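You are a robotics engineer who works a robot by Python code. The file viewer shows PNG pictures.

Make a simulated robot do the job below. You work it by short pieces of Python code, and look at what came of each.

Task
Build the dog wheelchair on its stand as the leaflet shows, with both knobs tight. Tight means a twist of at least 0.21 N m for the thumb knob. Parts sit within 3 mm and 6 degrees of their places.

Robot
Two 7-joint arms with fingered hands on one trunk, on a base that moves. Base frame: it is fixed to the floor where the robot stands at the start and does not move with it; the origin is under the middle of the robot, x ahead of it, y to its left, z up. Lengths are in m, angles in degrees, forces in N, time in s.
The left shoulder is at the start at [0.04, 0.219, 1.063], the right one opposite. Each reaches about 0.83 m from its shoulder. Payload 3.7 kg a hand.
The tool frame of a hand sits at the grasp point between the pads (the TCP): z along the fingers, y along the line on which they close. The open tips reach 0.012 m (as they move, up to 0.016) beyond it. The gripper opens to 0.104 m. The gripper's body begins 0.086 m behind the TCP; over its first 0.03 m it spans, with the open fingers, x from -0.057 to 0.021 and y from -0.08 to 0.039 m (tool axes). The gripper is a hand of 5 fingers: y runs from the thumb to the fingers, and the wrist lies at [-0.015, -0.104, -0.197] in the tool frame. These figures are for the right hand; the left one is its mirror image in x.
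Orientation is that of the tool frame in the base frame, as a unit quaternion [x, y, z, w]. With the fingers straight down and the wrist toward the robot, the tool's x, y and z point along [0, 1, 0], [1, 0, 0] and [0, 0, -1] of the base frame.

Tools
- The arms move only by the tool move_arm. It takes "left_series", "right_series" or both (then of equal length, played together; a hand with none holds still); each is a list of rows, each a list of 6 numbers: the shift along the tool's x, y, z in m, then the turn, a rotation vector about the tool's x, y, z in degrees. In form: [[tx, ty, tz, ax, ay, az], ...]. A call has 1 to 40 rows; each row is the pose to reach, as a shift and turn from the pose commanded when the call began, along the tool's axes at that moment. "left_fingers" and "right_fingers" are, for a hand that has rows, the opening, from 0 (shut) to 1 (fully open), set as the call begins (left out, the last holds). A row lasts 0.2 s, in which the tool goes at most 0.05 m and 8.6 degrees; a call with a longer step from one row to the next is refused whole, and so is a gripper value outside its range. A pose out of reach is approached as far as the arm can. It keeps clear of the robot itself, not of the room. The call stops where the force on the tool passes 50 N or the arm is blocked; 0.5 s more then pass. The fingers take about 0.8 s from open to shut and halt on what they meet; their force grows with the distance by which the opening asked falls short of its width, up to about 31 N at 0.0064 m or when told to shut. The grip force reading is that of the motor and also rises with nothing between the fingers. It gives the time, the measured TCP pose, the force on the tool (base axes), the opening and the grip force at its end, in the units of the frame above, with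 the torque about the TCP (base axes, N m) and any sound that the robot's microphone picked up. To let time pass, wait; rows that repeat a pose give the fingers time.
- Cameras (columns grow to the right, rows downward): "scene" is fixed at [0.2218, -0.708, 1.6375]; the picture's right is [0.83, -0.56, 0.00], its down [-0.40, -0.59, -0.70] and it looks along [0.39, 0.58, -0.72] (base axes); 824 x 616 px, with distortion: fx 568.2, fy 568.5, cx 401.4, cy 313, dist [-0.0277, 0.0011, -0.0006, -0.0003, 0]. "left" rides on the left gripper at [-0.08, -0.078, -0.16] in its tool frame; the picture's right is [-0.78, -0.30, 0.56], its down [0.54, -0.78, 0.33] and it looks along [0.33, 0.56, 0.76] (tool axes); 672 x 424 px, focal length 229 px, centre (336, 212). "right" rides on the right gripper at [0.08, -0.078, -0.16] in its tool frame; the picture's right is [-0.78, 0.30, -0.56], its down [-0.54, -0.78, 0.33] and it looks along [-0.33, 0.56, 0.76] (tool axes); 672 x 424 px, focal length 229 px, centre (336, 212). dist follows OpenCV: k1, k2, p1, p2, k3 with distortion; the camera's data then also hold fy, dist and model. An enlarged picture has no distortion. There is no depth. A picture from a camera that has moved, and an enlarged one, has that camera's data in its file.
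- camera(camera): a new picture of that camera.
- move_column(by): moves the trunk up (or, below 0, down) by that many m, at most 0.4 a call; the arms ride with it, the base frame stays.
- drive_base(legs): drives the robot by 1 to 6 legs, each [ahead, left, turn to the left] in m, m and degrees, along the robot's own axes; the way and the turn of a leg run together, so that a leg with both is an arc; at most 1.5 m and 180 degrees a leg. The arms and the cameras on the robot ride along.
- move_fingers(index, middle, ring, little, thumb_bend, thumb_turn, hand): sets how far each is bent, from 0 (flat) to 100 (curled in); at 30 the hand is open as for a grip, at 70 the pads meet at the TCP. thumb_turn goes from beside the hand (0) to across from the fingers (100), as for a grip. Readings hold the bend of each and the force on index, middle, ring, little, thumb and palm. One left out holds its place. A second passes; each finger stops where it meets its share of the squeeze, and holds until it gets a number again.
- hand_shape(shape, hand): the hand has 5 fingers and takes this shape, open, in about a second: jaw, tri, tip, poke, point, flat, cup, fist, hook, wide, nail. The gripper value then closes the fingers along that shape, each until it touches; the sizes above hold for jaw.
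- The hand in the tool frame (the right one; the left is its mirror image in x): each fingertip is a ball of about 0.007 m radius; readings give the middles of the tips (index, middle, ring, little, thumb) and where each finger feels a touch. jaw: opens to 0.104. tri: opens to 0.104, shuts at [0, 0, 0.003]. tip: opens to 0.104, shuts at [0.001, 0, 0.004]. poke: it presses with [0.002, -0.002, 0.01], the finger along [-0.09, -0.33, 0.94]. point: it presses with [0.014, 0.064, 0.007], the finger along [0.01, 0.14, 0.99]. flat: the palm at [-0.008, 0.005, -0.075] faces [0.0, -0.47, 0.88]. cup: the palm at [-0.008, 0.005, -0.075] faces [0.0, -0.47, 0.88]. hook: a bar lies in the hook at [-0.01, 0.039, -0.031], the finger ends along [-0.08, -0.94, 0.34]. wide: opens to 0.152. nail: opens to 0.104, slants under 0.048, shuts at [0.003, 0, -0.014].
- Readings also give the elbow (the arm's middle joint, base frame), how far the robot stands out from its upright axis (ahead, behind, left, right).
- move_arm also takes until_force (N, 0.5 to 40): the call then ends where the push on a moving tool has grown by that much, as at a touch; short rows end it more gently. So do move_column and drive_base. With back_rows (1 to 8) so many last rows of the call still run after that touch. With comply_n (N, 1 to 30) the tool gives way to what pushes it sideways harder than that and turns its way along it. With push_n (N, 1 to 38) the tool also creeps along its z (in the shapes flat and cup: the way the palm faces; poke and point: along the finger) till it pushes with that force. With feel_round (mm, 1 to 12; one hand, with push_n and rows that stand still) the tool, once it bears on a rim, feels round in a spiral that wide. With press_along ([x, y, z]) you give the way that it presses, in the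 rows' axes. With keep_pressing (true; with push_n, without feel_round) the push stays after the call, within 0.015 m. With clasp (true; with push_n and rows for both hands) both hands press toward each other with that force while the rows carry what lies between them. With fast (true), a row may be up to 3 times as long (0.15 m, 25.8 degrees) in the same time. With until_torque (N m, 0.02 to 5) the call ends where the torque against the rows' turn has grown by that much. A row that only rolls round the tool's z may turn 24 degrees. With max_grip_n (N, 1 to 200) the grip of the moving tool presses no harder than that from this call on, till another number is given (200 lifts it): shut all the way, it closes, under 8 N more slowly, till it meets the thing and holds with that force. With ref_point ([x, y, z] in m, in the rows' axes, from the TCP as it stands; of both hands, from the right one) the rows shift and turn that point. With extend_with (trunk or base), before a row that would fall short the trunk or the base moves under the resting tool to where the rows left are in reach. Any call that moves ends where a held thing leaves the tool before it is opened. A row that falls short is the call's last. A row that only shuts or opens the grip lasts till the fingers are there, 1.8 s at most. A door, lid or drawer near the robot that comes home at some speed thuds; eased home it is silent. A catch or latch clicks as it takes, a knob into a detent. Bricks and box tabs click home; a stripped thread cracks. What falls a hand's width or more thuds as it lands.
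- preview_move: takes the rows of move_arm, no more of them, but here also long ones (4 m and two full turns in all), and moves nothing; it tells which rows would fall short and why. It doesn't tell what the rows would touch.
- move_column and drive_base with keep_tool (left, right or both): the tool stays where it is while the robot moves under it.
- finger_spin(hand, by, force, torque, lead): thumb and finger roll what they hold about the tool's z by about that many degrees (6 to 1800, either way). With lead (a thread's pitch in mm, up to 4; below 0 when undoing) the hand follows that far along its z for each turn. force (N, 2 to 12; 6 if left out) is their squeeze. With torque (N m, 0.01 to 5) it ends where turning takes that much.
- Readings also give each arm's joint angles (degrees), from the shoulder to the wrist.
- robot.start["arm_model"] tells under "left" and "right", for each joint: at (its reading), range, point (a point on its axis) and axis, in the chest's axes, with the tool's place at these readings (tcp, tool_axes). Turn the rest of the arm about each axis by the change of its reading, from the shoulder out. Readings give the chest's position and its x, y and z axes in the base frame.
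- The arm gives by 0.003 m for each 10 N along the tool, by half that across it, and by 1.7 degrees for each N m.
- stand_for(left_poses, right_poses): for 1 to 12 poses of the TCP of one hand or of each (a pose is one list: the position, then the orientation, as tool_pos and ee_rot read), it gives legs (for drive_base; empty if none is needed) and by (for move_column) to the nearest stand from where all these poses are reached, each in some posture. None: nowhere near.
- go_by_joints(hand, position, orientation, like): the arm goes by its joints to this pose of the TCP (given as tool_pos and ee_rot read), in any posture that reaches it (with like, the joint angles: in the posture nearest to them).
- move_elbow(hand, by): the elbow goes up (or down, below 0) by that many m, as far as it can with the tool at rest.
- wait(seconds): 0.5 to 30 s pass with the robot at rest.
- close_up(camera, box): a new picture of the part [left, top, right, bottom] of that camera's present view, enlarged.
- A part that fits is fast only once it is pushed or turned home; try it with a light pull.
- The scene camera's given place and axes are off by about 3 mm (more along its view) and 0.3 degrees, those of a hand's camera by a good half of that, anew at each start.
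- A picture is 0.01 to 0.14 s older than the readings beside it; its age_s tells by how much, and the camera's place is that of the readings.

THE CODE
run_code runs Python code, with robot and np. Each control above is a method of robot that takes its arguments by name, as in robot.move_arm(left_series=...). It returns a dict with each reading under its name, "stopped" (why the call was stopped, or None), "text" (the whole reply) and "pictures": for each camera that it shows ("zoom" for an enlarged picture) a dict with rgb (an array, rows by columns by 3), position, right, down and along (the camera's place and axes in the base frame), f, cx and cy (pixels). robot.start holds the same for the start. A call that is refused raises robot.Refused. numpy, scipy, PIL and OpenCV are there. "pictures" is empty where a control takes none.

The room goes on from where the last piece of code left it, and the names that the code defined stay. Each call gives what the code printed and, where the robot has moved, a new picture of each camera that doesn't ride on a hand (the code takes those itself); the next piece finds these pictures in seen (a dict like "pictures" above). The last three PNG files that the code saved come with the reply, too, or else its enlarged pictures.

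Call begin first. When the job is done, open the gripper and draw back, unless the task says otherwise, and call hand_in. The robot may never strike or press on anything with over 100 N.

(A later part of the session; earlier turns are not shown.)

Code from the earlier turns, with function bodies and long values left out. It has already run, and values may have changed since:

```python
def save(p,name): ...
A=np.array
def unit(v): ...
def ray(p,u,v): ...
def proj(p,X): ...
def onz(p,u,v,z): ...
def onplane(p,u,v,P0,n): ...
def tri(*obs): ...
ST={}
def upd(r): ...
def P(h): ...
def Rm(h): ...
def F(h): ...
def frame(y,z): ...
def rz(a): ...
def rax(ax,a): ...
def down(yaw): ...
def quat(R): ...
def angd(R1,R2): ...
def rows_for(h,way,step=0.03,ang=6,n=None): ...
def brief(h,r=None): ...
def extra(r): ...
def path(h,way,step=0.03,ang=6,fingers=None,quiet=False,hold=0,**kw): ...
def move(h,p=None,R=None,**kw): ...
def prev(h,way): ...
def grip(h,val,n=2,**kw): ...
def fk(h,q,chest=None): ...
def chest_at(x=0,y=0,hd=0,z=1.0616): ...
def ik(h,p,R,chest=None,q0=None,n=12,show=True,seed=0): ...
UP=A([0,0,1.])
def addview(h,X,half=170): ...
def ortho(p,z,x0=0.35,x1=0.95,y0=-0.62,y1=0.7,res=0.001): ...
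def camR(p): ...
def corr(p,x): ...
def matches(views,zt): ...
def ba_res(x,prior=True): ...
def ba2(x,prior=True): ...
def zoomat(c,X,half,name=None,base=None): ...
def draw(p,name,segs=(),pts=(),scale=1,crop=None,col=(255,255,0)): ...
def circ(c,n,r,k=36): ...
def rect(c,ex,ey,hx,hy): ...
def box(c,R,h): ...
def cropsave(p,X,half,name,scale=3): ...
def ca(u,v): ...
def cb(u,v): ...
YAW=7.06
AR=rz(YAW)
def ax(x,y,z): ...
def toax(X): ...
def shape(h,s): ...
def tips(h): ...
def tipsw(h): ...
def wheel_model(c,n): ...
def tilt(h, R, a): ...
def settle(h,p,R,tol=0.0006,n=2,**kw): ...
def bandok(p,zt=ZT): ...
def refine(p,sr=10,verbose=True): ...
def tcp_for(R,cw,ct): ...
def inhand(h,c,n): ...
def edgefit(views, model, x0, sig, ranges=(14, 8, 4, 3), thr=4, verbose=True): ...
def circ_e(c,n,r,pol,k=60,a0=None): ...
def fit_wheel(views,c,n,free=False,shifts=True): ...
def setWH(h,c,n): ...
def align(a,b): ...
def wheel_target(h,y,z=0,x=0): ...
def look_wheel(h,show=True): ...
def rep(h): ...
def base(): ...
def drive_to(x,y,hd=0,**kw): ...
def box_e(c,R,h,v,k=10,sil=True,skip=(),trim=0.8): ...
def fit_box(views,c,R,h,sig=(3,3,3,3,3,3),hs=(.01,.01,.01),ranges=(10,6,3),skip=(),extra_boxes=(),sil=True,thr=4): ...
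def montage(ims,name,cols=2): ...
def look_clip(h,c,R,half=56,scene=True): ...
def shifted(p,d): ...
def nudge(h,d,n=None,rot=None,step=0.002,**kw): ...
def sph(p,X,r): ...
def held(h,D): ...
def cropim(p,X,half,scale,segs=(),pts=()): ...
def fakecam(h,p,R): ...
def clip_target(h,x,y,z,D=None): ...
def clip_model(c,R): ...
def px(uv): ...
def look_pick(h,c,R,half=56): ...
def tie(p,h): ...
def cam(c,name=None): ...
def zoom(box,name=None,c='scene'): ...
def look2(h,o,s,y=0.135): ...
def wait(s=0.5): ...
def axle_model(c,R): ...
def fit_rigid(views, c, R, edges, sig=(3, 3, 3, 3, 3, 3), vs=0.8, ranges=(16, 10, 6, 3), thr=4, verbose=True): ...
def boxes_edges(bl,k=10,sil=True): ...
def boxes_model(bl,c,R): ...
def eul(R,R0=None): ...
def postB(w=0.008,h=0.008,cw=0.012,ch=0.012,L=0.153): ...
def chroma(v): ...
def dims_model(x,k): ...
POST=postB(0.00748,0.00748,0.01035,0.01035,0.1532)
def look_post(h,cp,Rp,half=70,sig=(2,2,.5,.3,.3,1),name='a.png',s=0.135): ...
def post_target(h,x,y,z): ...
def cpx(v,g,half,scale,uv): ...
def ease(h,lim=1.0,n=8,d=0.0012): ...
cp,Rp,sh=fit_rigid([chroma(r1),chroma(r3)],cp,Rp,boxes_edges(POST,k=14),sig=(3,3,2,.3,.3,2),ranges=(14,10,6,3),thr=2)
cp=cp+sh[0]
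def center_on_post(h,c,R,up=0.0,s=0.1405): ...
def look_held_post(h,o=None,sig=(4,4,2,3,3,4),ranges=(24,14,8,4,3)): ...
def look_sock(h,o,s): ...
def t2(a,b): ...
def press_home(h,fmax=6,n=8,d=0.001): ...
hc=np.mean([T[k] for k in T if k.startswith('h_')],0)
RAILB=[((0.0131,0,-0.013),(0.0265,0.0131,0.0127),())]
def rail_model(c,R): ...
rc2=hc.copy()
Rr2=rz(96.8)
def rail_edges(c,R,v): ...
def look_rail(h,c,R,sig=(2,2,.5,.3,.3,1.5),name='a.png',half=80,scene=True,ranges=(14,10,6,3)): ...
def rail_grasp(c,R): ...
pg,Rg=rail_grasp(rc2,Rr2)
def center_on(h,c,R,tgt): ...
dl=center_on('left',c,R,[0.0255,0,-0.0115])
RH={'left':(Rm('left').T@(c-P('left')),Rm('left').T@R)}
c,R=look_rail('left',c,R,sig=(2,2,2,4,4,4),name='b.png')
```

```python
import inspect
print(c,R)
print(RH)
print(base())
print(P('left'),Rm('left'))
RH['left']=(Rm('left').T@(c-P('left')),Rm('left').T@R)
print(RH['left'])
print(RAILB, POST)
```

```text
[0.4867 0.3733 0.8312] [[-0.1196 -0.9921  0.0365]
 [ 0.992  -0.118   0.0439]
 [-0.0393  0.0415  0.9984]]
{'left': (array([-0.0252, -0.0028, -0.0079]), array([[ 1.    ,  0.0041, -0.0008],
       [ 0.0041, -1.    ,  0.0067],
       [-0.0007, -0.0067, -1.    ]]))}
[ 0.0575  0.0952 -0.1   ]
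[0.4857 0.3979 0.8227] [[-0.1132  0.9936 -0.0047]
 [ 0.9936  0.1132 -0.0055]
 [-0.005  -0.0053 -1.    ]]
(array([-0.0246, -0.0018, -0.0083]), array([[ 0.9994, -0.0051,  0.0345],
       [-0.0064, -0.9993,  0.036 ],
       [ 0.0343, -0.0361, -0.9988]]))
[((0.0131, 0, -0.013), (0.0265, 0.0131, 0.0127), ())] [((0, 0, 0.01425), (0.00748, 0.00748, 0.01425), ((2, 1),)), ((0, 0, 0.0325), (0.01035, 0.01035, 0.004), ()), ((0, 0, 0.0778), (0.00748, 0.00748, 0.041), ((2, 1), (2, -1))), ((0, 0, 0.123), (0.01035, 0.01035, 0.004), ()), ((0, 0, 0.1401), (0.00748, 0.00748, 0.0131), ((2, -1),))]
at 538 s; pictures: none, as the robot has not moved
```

```python
r=nudge('left',A([0,0,0.10]),step=0.02)
r=upd(robot.move_column(by=0.14)); print(r['text'])
p=cam('scene','s.png')
z=zoomat('scene',A([0.8,-0.28,0.92]),130,'leaf.png')
```

```text
left p=[0.4834 0.3988 0.9231] Fax=[ 0.3  0.3 -0.2] Max=[-0.03 -0.01  0.01] gap=0.0191 ff=[14.0, 10.9, 0.0, 0.0, 25.0, 0.1] 
t: 542.5
left_tool_pos: [0.4843, 0.3966, 1.0611]
left_ee_rot: [0.666, 0.746, -0.004, 0.0]
left_force: [-0.1, 0.5, -0.5]
left_moment: [-0.05, 0.01, 0.04]
left_finger_gap: 0.0191
left_grip_force: 25.1
left_shape: tri
left_bend: [62.0, 62.0, 100.0, 100.0, 61.0, 100.0]
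left_finger forces: [14.1, 11.0, 0.1, 0.0, 25.0, 0.0]
left_fingertips: [[-0.0078, 0.0164, 0.0045], [0.0093, 0.0165, 0.004], [0.0253, -0.0048, -0.0653], [0.0375, -0.0062, -0.0699], [-0.0001, -0.0199, 0.0026]]
left_touch: [[-0.0083, 0.0127, 0.0041], [0.0083, 0.0131, 0.0036], -, -, [0.0009, -0.0146, 0.003]]
left_joint angles: [79.1, 76.0, -68.6, 128.9, 63.6, -80.6, 59.3]
left_elbow: [0.1896, 0.6191, 1.2065]
right_tool_pos: [0.3618, -0.2805, 1.1895]
right_ee_rot: [0.768, 0.641, 0.0, 0.001]
right_force: [-0.8, 0.7, -0.8]
right_moment: [0.0, -0.06, -0.01]
right_finger_gap: 0.0405
right_grip_force: 0.0
right_shape: tri
right_bend: [55.0, 55.0, 95.0, 96.0, 55.0, 100.0]
right_finger forces: [0.1, 0.1, 0.0, 0.1, 0.1, 0.0]
right_fingertips: [[0.0079, 0.0267, 0.0037], [-0.0089, 0.0268, 0.0045], [-0.0251, -0.0067, -0.0568], [-0.0358, -0.008, -0.0624], [0.0001, -0.0281, 0.0032]]
right_joint angles: [155.7, 95.9, -107.8, 133.2, -89.3, 103.8, -134.5]
right_elbow: [0.0965, -0.4412, 1.2008]
trunk travel left (down, up): [-0.455, 0.016]
robot x, y, heading: [0.0575, 0.0952, -0.1]
stands out: [0.485, 0.303, 0.592, 0.604]
chest position: [0.0577, 0.098, 1.2166]
chest axes: [[1.0, -0.0008, -0.001], [0.0008, 1.0, 0.0002], [0.001, -0.0002, 1.0]]
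at 542 s; pictures: scene, s.png, leaf.png
```

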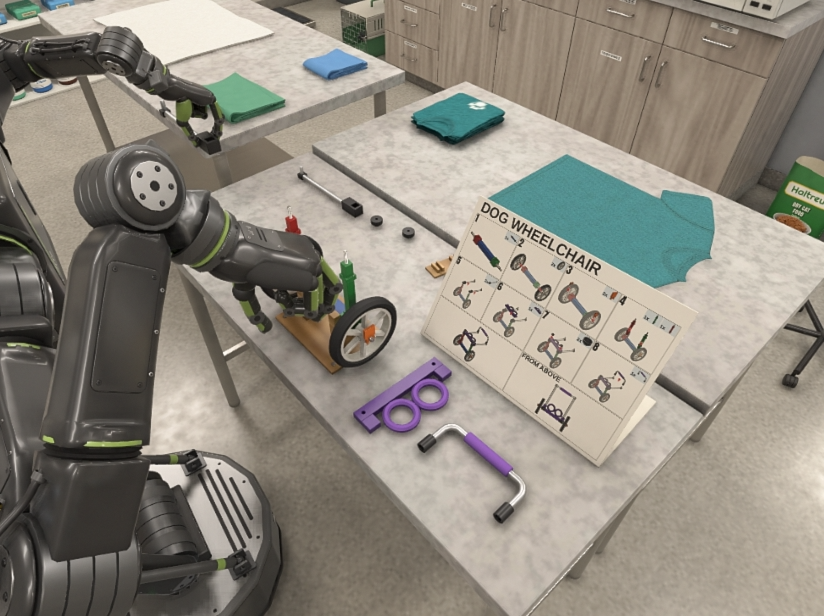

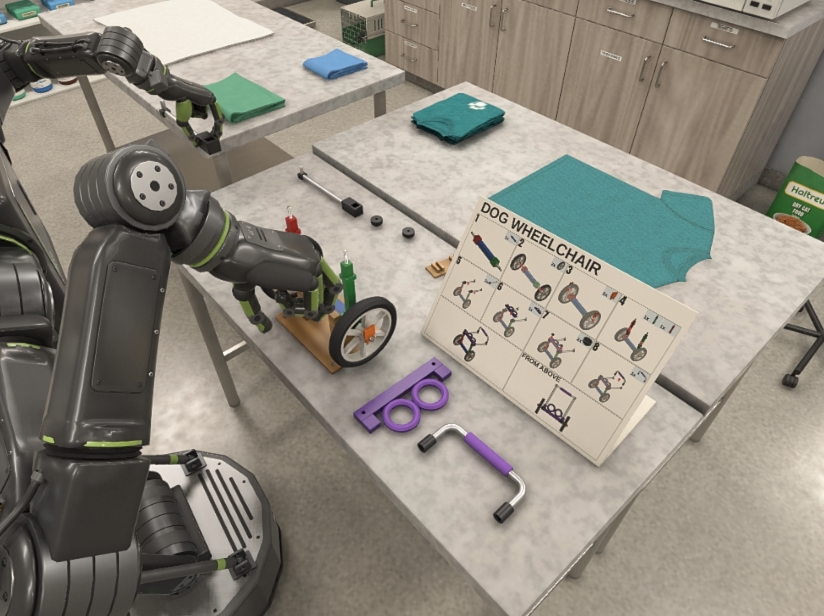

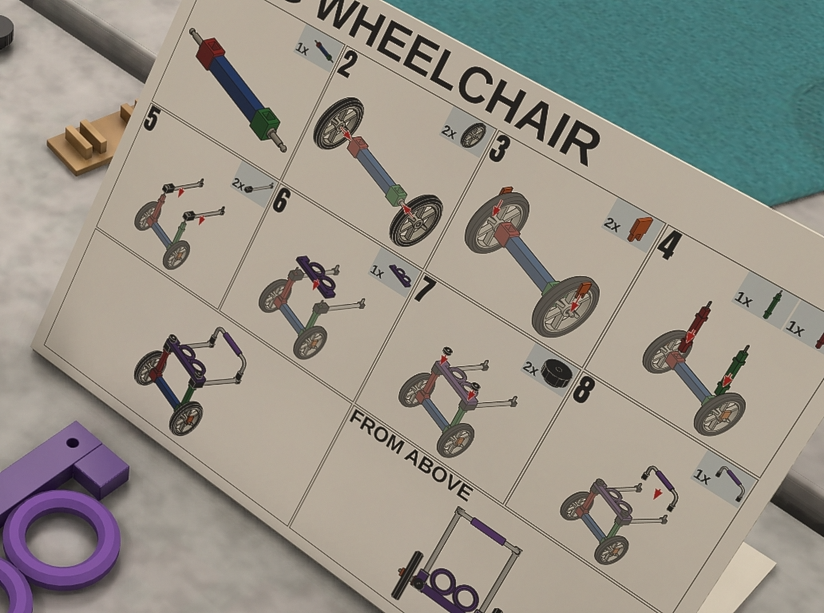

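```python
Rt=down(YAW-90)
pg=ax(0.025,-0.083,0.135)
print(pg)
for b in [(0.057,0.095),(0.08,-0.05),(0.08,0.0),(0.12,0.0),(0.1,-0.1)]:
    print(b); ik('left',pg,Rt,chest_at(b[0],b[1],0,1.2166),n=8)
prev('left',[(A([0.484,0.397,1.10]),None),(A([0.5,0.3,1.10]),down(YAW-45)),(A([0.52,0.2,1.10]),Rt),(pg+A([0,0,0.1]),Rt),(pg,Rt)])
```

```text
[ 0.5781 -0.0479  0.9995]
(0.057, 0.095)
  q [ 80.   0. -76.  60.  91. -63. -28.] margin 23 elbow [0.41 0.29 1.17] wrist [0.58 0.06 1.2 ]
  q [ 101.   -2. -115.   60.  -43.   42.  141.] margin 21 elbow [0.41 0.28 1.27] wrist [0.58 0.06 1.2 ]
  q [  66.   -7.  -49.   60. -116.   80.  148.] margin 16 elbow [0.39 0.26 1.1 ] wrist [0.58 0.06 1.2 ]
  q [ 90.   1. -94.  60. -71.  53. 150.] margin 22 elbow [0.41 0.3  1.21] wrist [0.58 0.06 1.2 ]
(0.08, -0.05)
  q [ 75.  26. -72.  86.  93. -67. -28.] margin 48 elbow [0.4  0.29 1.15] wrist [0.58 0.06 1.2 ]
  q [ 108.   22. -122.   86.  -42.   37.  134.] margin 25 elbow [0.41 0.27 1.3 ] wrist [0.58 0.06 1.2 ]
  q [  48.   -1.  -20.   86. -130.  106.  139.] margin 9 elbow [0.37 0.16 1.02] wrist [0.58 0.06 1.2 ]
  q [  94.   27. -100.   86.  -66.   50.  147.] margin 25 elbow [0.41 0.29 1.23] wrist [0.58 0.06 1.2 ]
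  q [ 78.  26. -75.  86. -85.  65. 152.] margin 20 elbow [0.41 0.29 1.16] wrist [0.58 0.06 1.2 ]
(0.08, 0.0)
  q [ 77.  18. -73.  81.  90. -66. -25.] margin 41 elbow [0.42 0.3  1.15] wrist [0.58 0.06 1.2 ]
  q [ 108.   14. -122.   81.  -40.   35.  137.] margin 25 elbow [0.42 0.28 1.31] wrist [0.58 0.06 1.2 ]
  q [  51.   -4.  -26.   81. -130.  100.  143.] margin 15 elbow [0.38 0.19 1.03] wrist [0.58 0.06 1.2 ]
  q [  94.   19. -100.   81.  -68.   48.  151.] margin 21 elbow [0.42 0.3  1.24] wrist [0.58 0.06 1.2 ]
(0.12, 0.0)
  q [ 76.  22. -75.  92.  87. -64. -17.] margin 45 elbow [0.45 0.32 1.15] wrist [0.58 0.06 1.2 ]
  q [ 115.   14. -128.   93.  -37.   27.  140.] margin 19 elbow [0.45 0.28 1.34] wrist [0.58 0.06 1.2 ]
  q [  49.    2.  -34.   93. -124.   98.  153.] margin 17 elbow [0.41 0.22 1.02] wrist [0.58 0.06 1.2 ]
  q [ 100.   21. -108.   93.  -68.   41.  158.] margin 14 elbow [0.46 0.32 1.27] wrist [0.58 0.06 1.2 ]
  q [ 72.  21. -70.  93. -96.  68. 163.] margin 9 elbow [0.45 0.31 1.13] wrist [0.58 0.06 1.2 ]
(0.1, -0.1)
  q [ 74.  35. -71.  94.  95. -68. -29.] margin 47 elbow [0.4  0.28 1.15] wrist [0.58 0.06 1.2 ]
  q [ 109.   32. -121.   94.  -47.   38.  135.] margin 26 elbow [0.41 0.27 1.3 ] wrist [0.58 0.06 1.2 ]
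  q [  49.   16.  -29.   94. -113.   99.  146.] margin 16 elbow [0.38 0.2  1.03] wrist [0.58 0.06 1.2 ]
  q [ 86.  37. -88.  94. -75.  57. 149.] margin 23 elbow [0.4  0.29 1.2 ] wrist [0.58 0.06 1.2 ]
  q [ 71.  34. -67.  94. -87.  70. 151.] margin 21 elbow [0.4  0.28 1.14] wrist [0.58 0.06 1.2 ]
every row is in reach
left fingertips at the last pose, as now bent (base frame): [[0.574, -0.064, 0.995], [0.591, -0.062, 0.995], [0.604, -0.038, 1.065], [0.616, -0.035, 1.07], [0.577, -0.026, 0.997]]
at 542 s; pictures: scene
```

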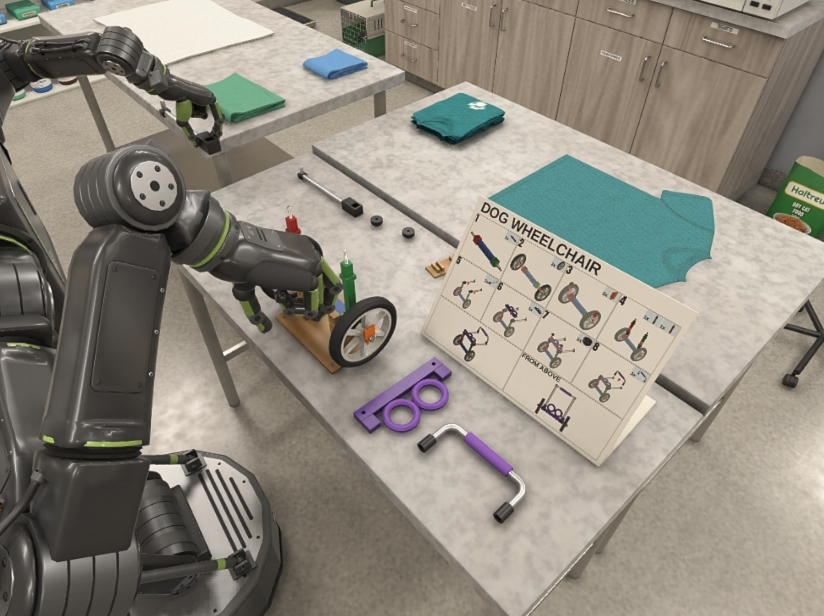

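```python
r=path('left',[(A([0.484,0.397,1.10]),None),(A([0.5,0.35,1.10]),down(YAW-45)),(A([0.52,0.3,1.10]),Rt)],step=0.015,ang=4)
tg=ax(0,-0.083,0.14)
for p_,yw in [((0.37,-0.16,0.96),40),((0.38,-0.13,0.95),30),((0.40,-0.2,0.96),60)]:
    v=fakecam('right',A(p_),down(yw)); print(p_,yw,v['position'],proj(v,tg),np.linalg.norm(v['position']-tg))
    ik('right',A(p_),down(yw),chest_at(0.07,0.02,0,1.2166),n=4)
```

```text
left t=548.5 p=[0.5215 0.3011 1.1   ] F=[-0.6 -0.1 -1.5] M=[-0.02  0.08  0.  ] gap=0.0178 grip=25.3 j=[ 80.  54. -61.  95. 110. -84. -40.]
   >> left joints allow a turn about the tool's z of: [130.0, -220.0]
(0.37, -0.16, 0.96) 40 [ 0.2588 -0.1489  1.12  ] [424.0182 112.0926] 0.3311154188159234
  no IK
(0.38, -0.13, 0.95) 30 [ 0.2725 -0.0997  1.11  ] [420.8015 106.4829] 0.3039474563605015
  no IK
(0.4, -0.2, 0.96) 60 [ 0.2917 -0.2275  1.12  ] [435.8921 126.9274] 0.33607498779045825
  q [ 71.  83. -84. 134. -94.  46. 168.] margin 4 elbow [ 0.17 -0.51  1.2 ] wrist [ 0.36 -0.3   1.16]
  q [ 129.  -14.  147.  134.  -80.  -69. -166.] margin 0 elbow [ 0.36 -0.13  1.4 ] wrist [ 0.36 -0.3   1.16]
at 548 s; pictures: scene
```

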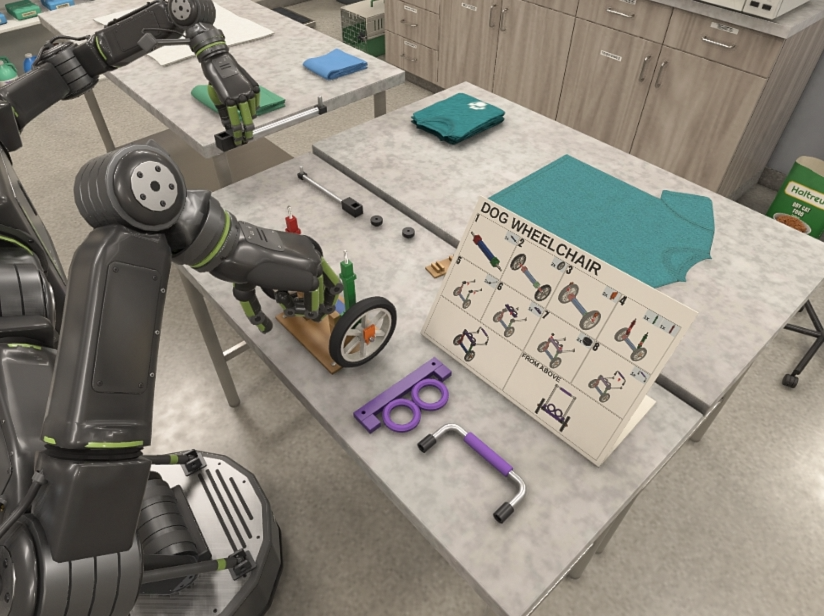

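```python
c,R=held('left',RH)
c,R=look_rail('left',c,R,sig=(3,3,3,4,4,3))
print(ST['left_finger forces'],ST['left_touch'])
p=cam('left','b.png')
```

```text
edgefit n 119 med px 0.32 inl 0.9 x [ 0.64  -0.194 -0.543 -0.847  0.152  2.064 -1.661 -0.571  0.833  0.073  0.021 -0.039]
shift [-1.  -0.8  0.3] eul [1.49 2.23 2.57] tips [[16.6, -20.0, -11.7], [33.4, -19.2, -11.0], [25.0, 16.2, -10.3]]
[14.1, 10.2, 0.0, 0.0, 24.4, 0.0] [[-0.0089, 0.014, 0.0036], [0.0076, 0.0126, 0.0035], None, None, [-0.001, -0.0164, 0.0034]]
at 548 s; pictures: a.png, b.png
```

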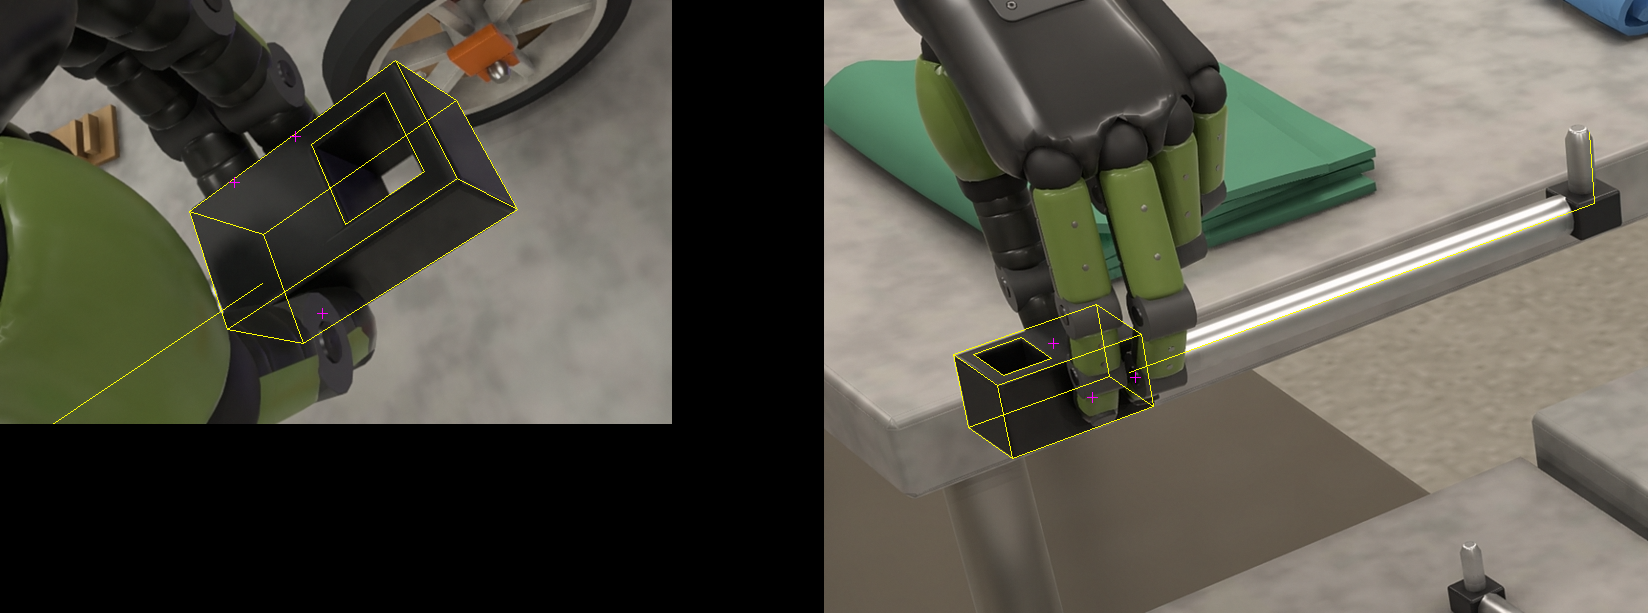

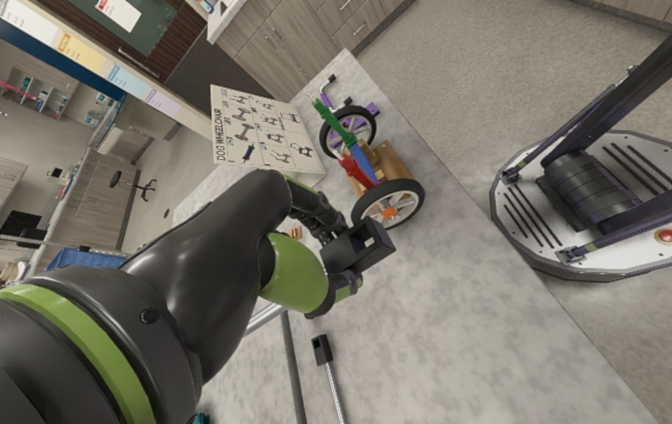

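```python
RH['left']=(Rm('left').T@(c-P('left')),Rm('left').T@R)
prev('right',[(A([0.38,-0.33,1.0]),down(-10))])
r=move('right',A([0.38,-0.33,1.02]),down(-10),step=0.02)
drive_to(0.07,0.02,0)
def goto_part(h,D,c2,R2,**kw):
    Rt=R2@D[h][1].T; pt=c2-Rt@D[h][0]
    return move(h,pt,Rt,**kw)
r=goto_part('left',RH,ax(0,-0.083,0.169+0.026+0.035),AR,step=0.015,ang=3)
wait(0.5)
c,R=held('left',RH)
c,R=look_rail('left',c,R,sig=(3,3,3,3,3,3),half=100)
```

```text
every row is in reach
right fingertips at the last pose, as now bent (base frame): [[0.408, -0.325, 0.995], [0.405, -0.343, 0.995], [0.368, -0.353, 1.055], [0.366, -0.364, 1.061], [0.352, -0.325, 0.996]]
right t=550.9 p=[ 0.3802 -0.3288  1.0178] F=[-0.2 -0.4 -0.4] M=[ 0.   -0.03  0.02] gap=0.0405 grip=0.1 j=[ 135.  117. -122.  135. -117.   78. -149.]
   >> right joints allow a turn about the tool's z of: [330.0, -10.0]
   err mm [ 0.2  1.2 -2.2] deg 0.32
base [ 0.0696  0.0255 -0.    ] None
left t=557.5 p=[ 0.5797 -0.0486  1.0882] F=[ 1.1 -0.2 -0.3] M=[-0.02  0.06 -0.02] gap=0.0188 grip=24.8 j=[ 85.  13. -69.  76.  94. -72. -26.]
   >> left joints allow a turn about the tool's z of: [60.0, -170.0]
   err mm [0. 2. 1.] deg 0.22
edgefit n 118 med px 0.33 inl 0.88 x [ 1.224  0.304  1.234  0.413  3.203 -2.317 -0.114 -0.263  0.195  0.017  0.014  0.005]
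shift [1.1 0.  1.4] eul [ 0.56  3.24 -2.4 ] tips [[17.6, -18.3, -11.5], [34.6, -20.3, -9.3], [26.0, 16.7, -11.5]]
at 558 s; pictures: scene, a.png
```

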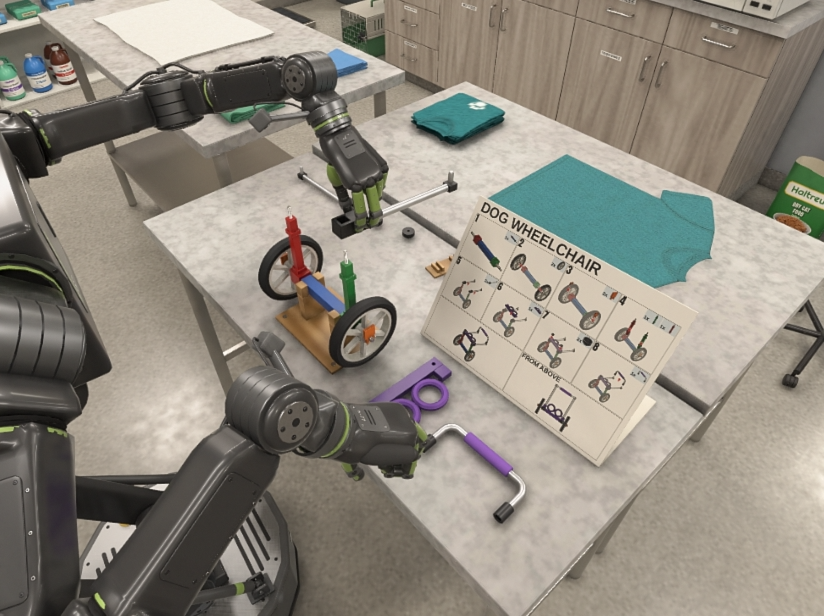

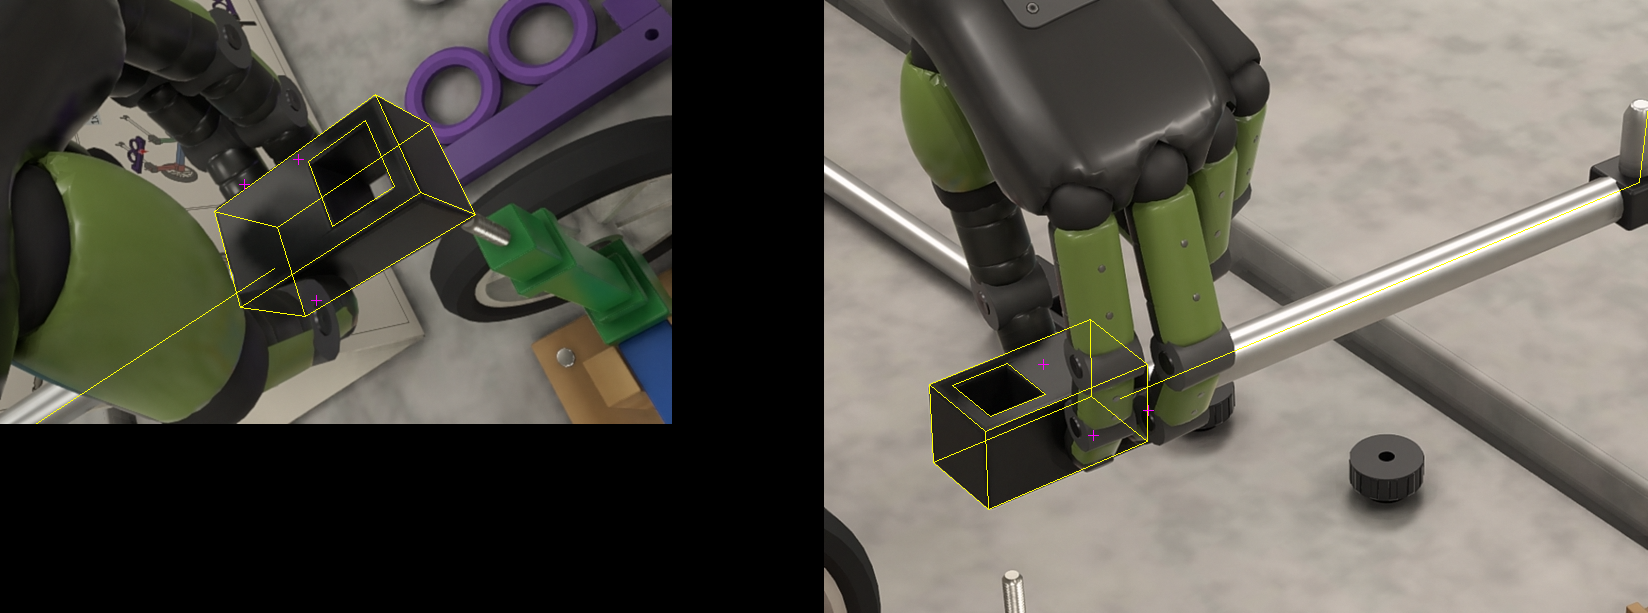

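```python
RH['left']=(Rm('left').T@(c-P('left')),Rm('left').T@R)
r=goto_part('left',RH,ax(0,-0.083,0.169+0.026+0.010),AR,step=0.008,ang=1.5)
wait(0.5)
def look_rp(h,py,name='a.png',half=100,sig=(3,3,3,3,3,3),fitpost=True):
    global c,R,cp,Rp
    c,R=held(h,RH)
    m=c+R@A([0.005,0,-0.035]); vs=[zoomat(h,m,half),zoomat('scene',m+R[:,0]*0.03,69)]
    c2,R2,sh=fit_rigid(vs,c,R,rail_edges,sig=sig,ranges=(14,10,6,3),vs=1.5)
    cp0=ax(0,py,-0.011)
    cp,Rp,shp=fit_rigid([chroma(v) for v in vs],cp0,AR,boxes_edges(POST,k=14),sig=(3,3,3,1,1,1),ranges=(14,10,6,3),vs=1.5,thr=2)
    top=cp+Rp@A([0,0,0.153])
    print('rail',toax(c2)*1000,eul(R2),'sh',(sh*1000).round(1).tolist()); print('tenon top',toax(top)*1000,eul(Rp),'sh',(shp*1000).round(1).tolist())
    bot=c2+R2@A([0,0,-0.026])
    for k in range(2): print(' view',k,'rail bottom - tenon top',((bot+sh[k]-top-shp[k])@AR*1000).round(1))
    c,R=c2+sh[0],R2
    RH[h]=(Rm(h).T@(c-P(h)),Rm(h).T@R)
    montage([draw(v,None,rail_model(c2+s,R2)+boxes_model(POST,cp+sp,Rp)) for v,s,sp in zip(vs,sh,shp)],name)
    return vs
vs=look_rp('left',-0.083)
```

```text
left t=560.0 p=[ 0.5789 -0.0493  1.0635] F=[-0.4  0.9 -0.4] M=[0.   0.01 0.02] gap=0.0188 grip=25.2 j=[ 83.  15. -72.  82.  89. -66. -22.]
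   >> left joints allow a turn about the tool's z of: [70.0, -170.0]
   err mm [0.1 1.2 1.2] deg 0.13
edgefit n 124 med px 0.43 inl 0.82 x [-0.128 -0.809 -0.304  0.328  0.053 -0.321  0.251  0.466  0.362 -0.011 -0.027 -0.018]
edgefit n 301 med px 0.34 inl 0.8 x [-3.137 -1.701  5.88   0.221  0.221 -1.489  0.449  4.429  1.703 -0.049 -0.194 -0.009]
rail [  0.0875 -82.4917 205.9412] [ 0.46  0.02 -0.31] sh [[0.3, 0.5, 0.4], [-0.0, -0.0, -0.0]]
tenon top [ -2.8184 -84.966  147.8775] [ 0.24  0.2  -1.49] sh [[0.4, 4.4, 1.7], [-0.0, -0.2, -0.0]]
 view 0 rail bottom - tenon top [ 2.2 -1.2 30.7]
 view 1 rail bottom - tenon top [ 3.   2.8 32.1]
at 560 s; pictures: scene, a.png
```

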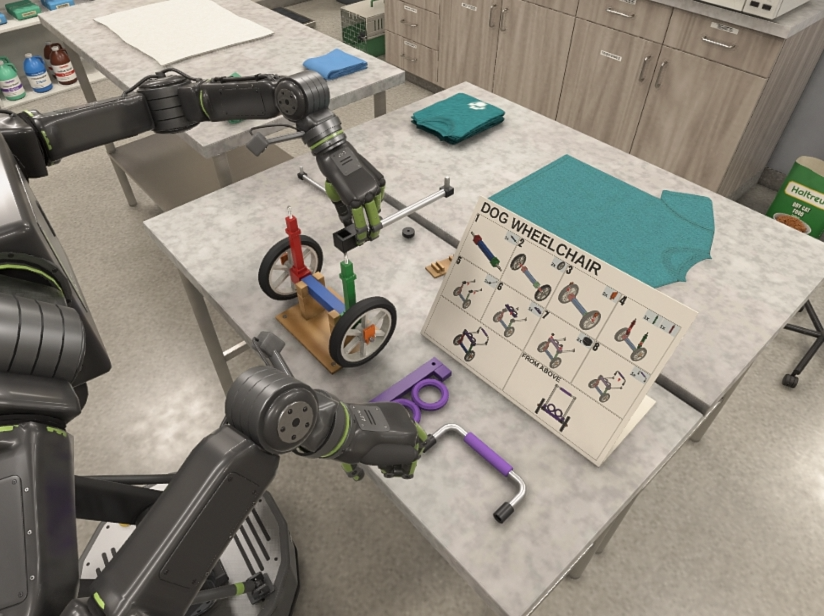

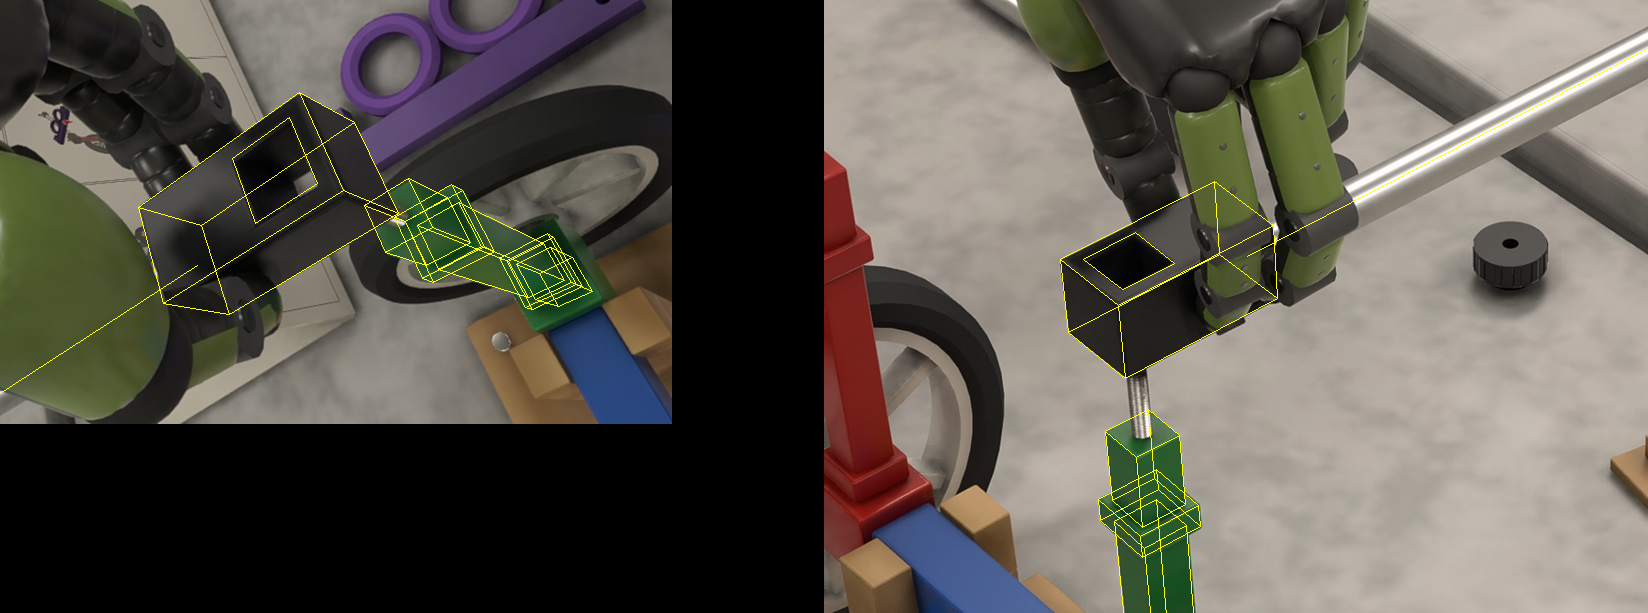

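```python
cp0=ax(0,-0.083,-0.011)
top0=ax(0,-0.083,0.13)
v1=[zoomat('left',top0,56),zoomat('scene',top0,69)]
for k,v in enumerate(v1):
    cp,Rp,shp=fit_rigid([chroma(v)],cp0,AR,boxes_edges(POST[2:],k=14),sig=(3,3,0.1,.5,.5,1),ranges=(14,10,6,3),vs=1.5,thr=2)
    print(toax(cp+Rp@A([0,0,0.153]))*1000,eul(Rp))
    v['fit']=(cp,Rp)
montage([cropim(v,top0,160 if k==0 else 110,2.2 if k==0 else 3.2,segs=boxes_model(POST[2:],*v['fit'])) for k,v in enumerate(v1)],'a.png')
montage([cropim(v,top0,160 if k==0 else 110,2.2 if k==0 else 3.2) for k,v in enumerate(v1)],'b.png')
```

```text
edgefit n 78 med px 0.56 inl 0.76 x [ 2.123 -0.64  -0.002 -0.105 -0.344  0.856  0.    -0.    -0.   ]
[  1.1478 -83.513  141.9949] [-0.15 -0.33  0.86]
edgefit n 127 med px 0.27 inl 0.92 x [-1.344  0.244  0.036 -1.348  0.677  0.222 -0.     0.     0.   ]
[  0.927  -79.2376 141.9826] [-1.25  0.84  0.21]
at 560 s; pictures: a.png, b.png
```

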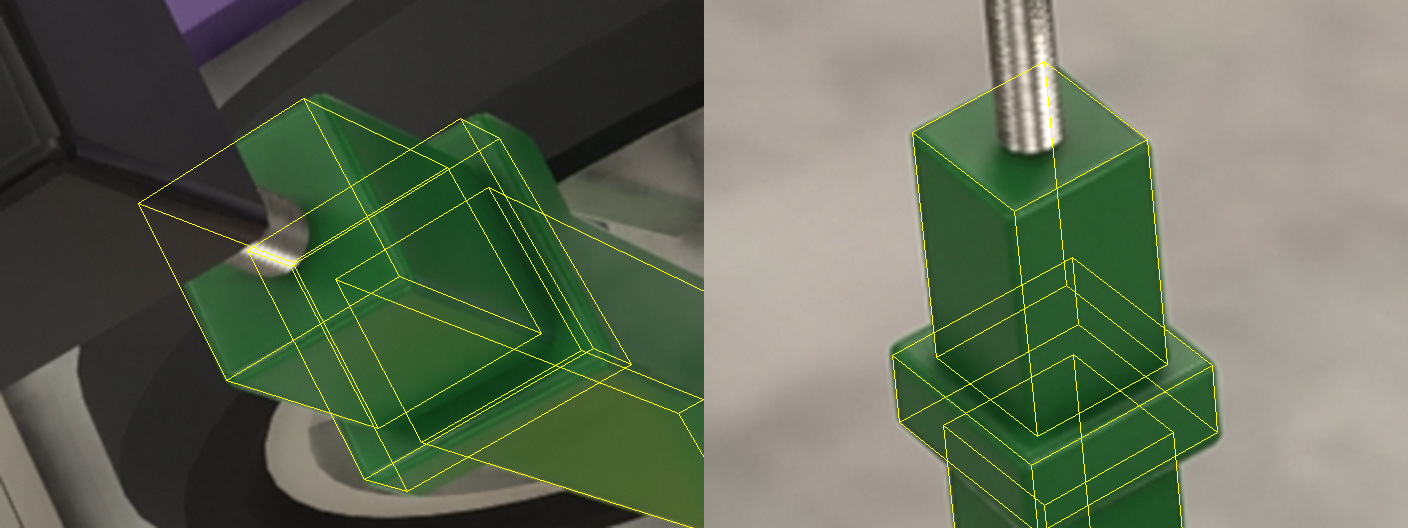

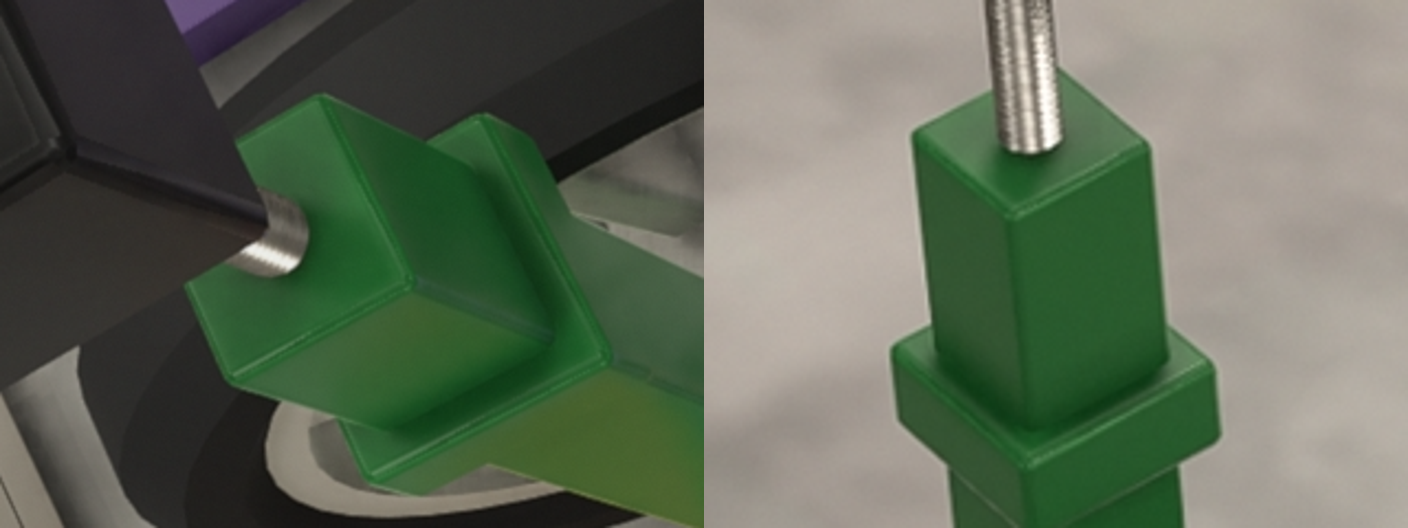

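```python
POST2=[((0, 0, 0.0778), (0.0079, 0.0079, 0.041), ((2, 1), (2, -1))), ((0, 0, 0.123), (0.0108, 0.0108, 0.004), ()), ((0, 0, 0.1401), (0.0079, 0.0079, 0.0131), ((2, -1),))]
r=nudge('left',-UP*0.030,step=0.004,until_force=3)
wait(0.5)
def look_rp(h,py,name='a.png',half=80,sig=(2,2,2,3,3,3),pz=-0.009):
    global c,R,cp,Rp
    c,R=held(h,RH)
    m=c+R@A([0.005,0,-0.025]); vs=[zoomat(h,m,half),zoomat('scene',m+R[:,0]*0.03,69)]
    c2,R2,sh=fit_rigid(vs,c,R,rail_edges,sig=sig,ranges=(14,10,6,3),vs=0.3)
    cp0=ax(0,py,pz)
    cp,Rp,shp=fit_rigid([chroma(v) for v in vs],cp0,AR,boxes_edges(POST2,k=14),sig=(3,3,3,.5,.5,1),ranges=(14,10,6,3),vs=0.3,thr=2)
    top=cp+Rp@A([0,0,0.153])
    print('rail',toax(c2)*1000,eul(R2),'sh',(sh*1000).round(1).tolist()); print('tenon top',toax(top)*1000,eul(Rp),'sh',(shp*1000).round(1).tolist())
    bot=c2+R2@A([0,0,-0.026])
    for k in range(2): print(' view',k,'rail bottom - tenon top',((bot+sh[k]-top-shp[k])@AR*1000).round(1))
    c,R=c2+sh[0],R2
    RH[h]=(Rm(h).T@(c-P(h)),Rm(h).T@R)
    montage([draw(v,None,rail_model(c2+s,R2)+boxes_model(POST2,cp+sp,Rp)) for v,s,sp in zip(vs,sh,shp)],name)
    montage([cropim(v,m,200 if k==0 else 170,1.8 if k==0 else 2.1) for k,v in enumerate(vs)],'b.png')
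    return vs
vs=look_rp('left',-0.082)
```

```text
left p=[ 0.5792 -0.0493  1.0337] Fax=[-0.5 -0.3 -0.9] Max=[0.02 0.07 0.02] gap=0.0188 ff=[13.9, 11.8, 0.0, 0.1, 25.7, 0.0] 
edgefit n 128 med px 0.44 inl 0.76 x [-0.294 -0.633 -0.057  0.195  0.286 -0.465  0.605  0.084  0.511 -0.612 -0.098 -0.512]
edgefit n 148 med px 0.29 inl 0.76 x [ 0.498 -0.274 -0.106  0.203 -0.079 -0.895  0.725 -0.404  0.015 -0.72   0.401 -0.016]
rail [  0.0631 -82.3259 176.4726] [ 0.71  0.23 -0.63] sh [[0.6, 0.1, 0.5], [-0.6, -0.1, -0.5]]
tenon top [  0.1809 -82.8433 143.8925] [ 0.19 -0.1  -0.9 ] sh [[0.7, -0.4, 0.0], [-0.7, 0.4, -0.0]]
 view 0 rail bottom - tenon top [-0.3  1.3  7.1]
 view 1 rail bottom - tenon top [-0.2  0.3  6.1]
at 563 s; pictures: scene, a.png, b.png
```

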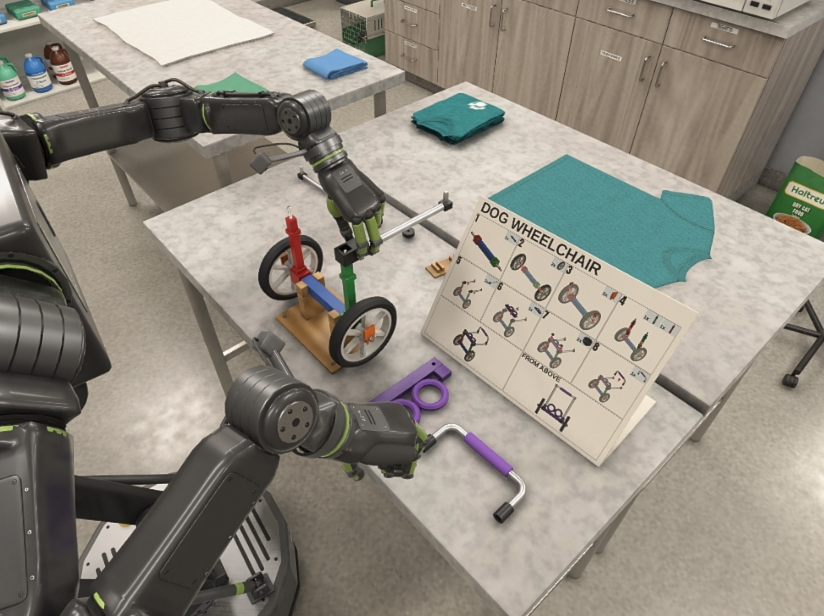

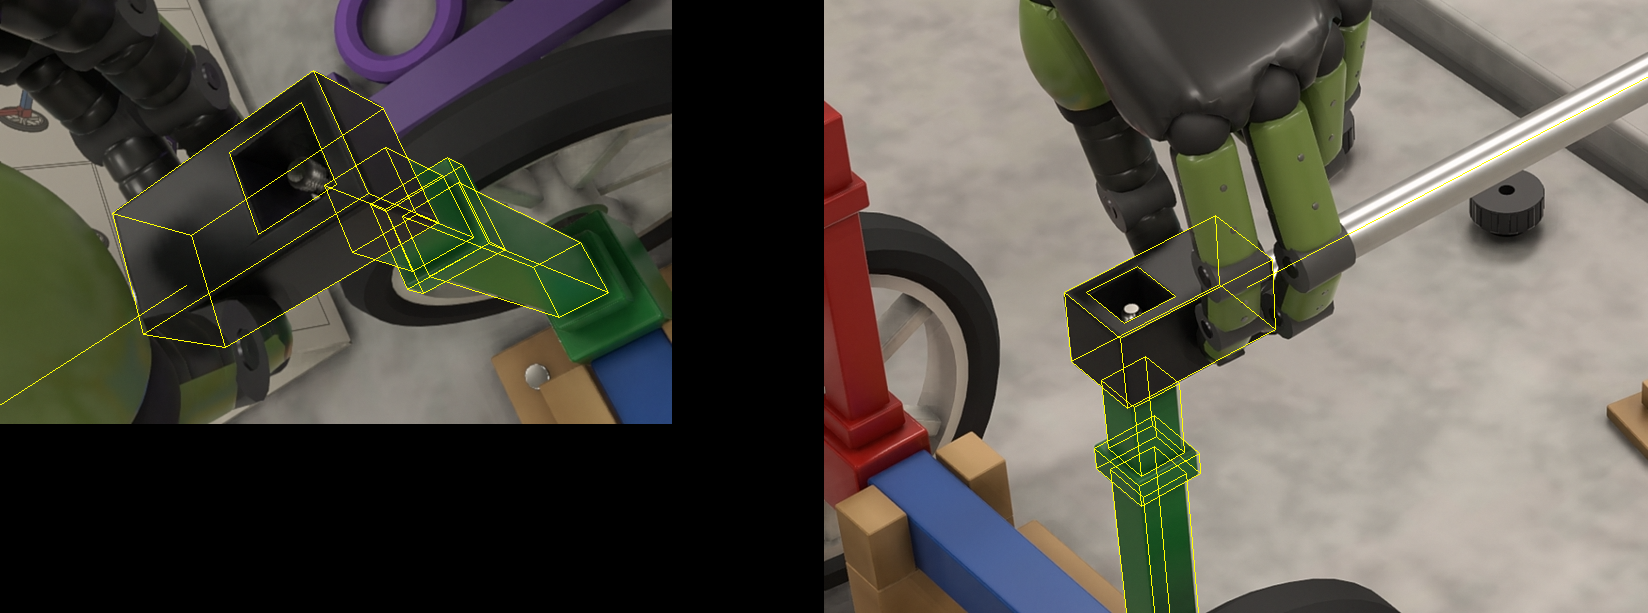

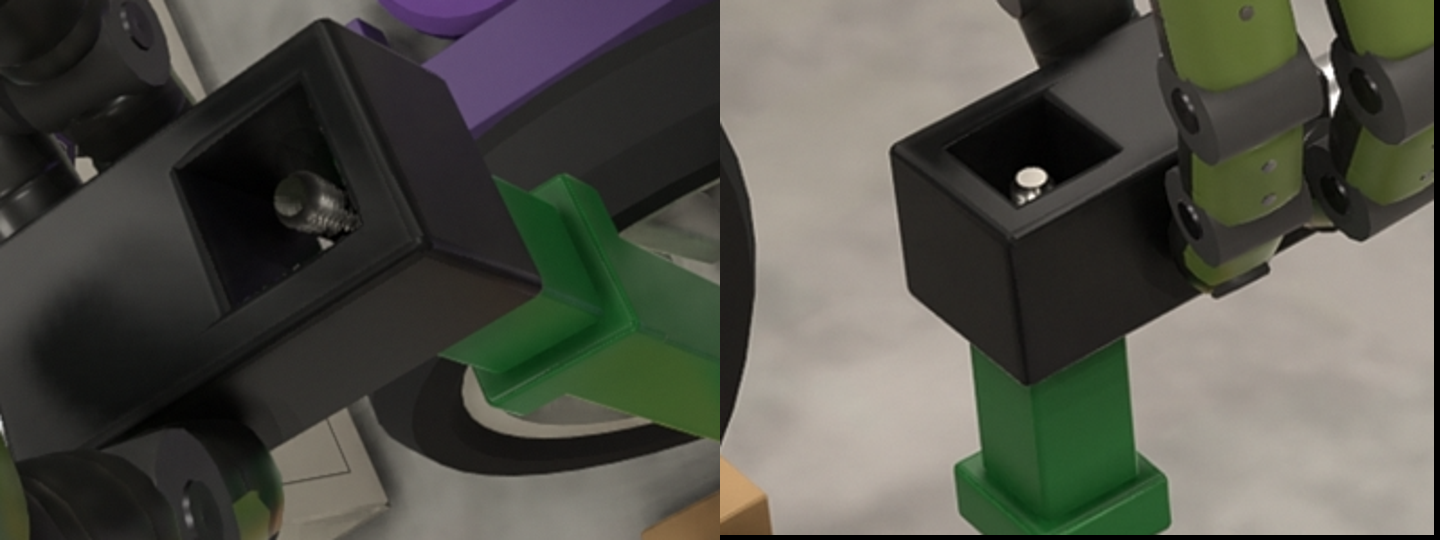

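```python
r=nudge('left',AR@A([0.0002,-0.0007,-0.004]),step=0.002)
r=nudge('left',-UP*0.008,step=0.001,until_force=2)
if not r['stopped']:
    r=nudge('left',-UP*0.010,step=0.001,until_force=2)
wait(0.5)
vs=look_rp('left',-0.082)
```

```text
left p=[ 0.5794 -0.0492  1.0283] Fax=[ 0.1  0.1 -0.7] Max=[-0.    0.06 -0.03] gap=0.0188 ff=[13.9, 11.8, 0.0, 0.0, 25.7, 0.0] 
left p=[ 0.5785 -0.05    1.0181] Fax=[-0.5  0.1 -0.8] Max=[-0.    0.06  0.04] gap=0.0189 ff=[13.9, 11.8, 0.0, 0.0, 25.6, 0.0] 
left p=[ 0.5799 -0.0496  1.0122] Fax=[0.2 0.8 0. ] Max=[ 0.03  0.06 -0.03] gap=0.0192 ff=[13.1, 11.9, 0.0, 0.0, 25.7, 0.0] 
edgefit n 120 med px 0.44 inl 0.7 x [ 0.84  -0.272 -0.917  0.2    0.892 -0.194  0.47   0.255  0.352 -0.451 -0.261 -0.373]
edgefit n 139 med px 0.32 inl 0.74 x [ 0.825 -0.769 -0.377 -0.114  0.727 -0.416  0.819 -0.652 -0.226 -0.811  0.645  0.222]
rail [  1.9619 -82.4697 154.4719] [ 1.08  1.17 -0.86] sh [[0.5, 0.3, 0.4], [-0.5, -0.3, -0.4]]
tenon top [  2.6894 -82.8089 143.6108] [-0.03  0.74 -0.42] sh [[0.8, -0.7, -0.2], [-0.8, 0.6, 0.2]]
 view 0 rail bottom - tenon top [ -1.5   1.8 -14.6]
 view 1 rail bottom - tenon top [ -1.   -0.1 -15.7]
at 569 s; pictures: scene, a.png, b.png
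```

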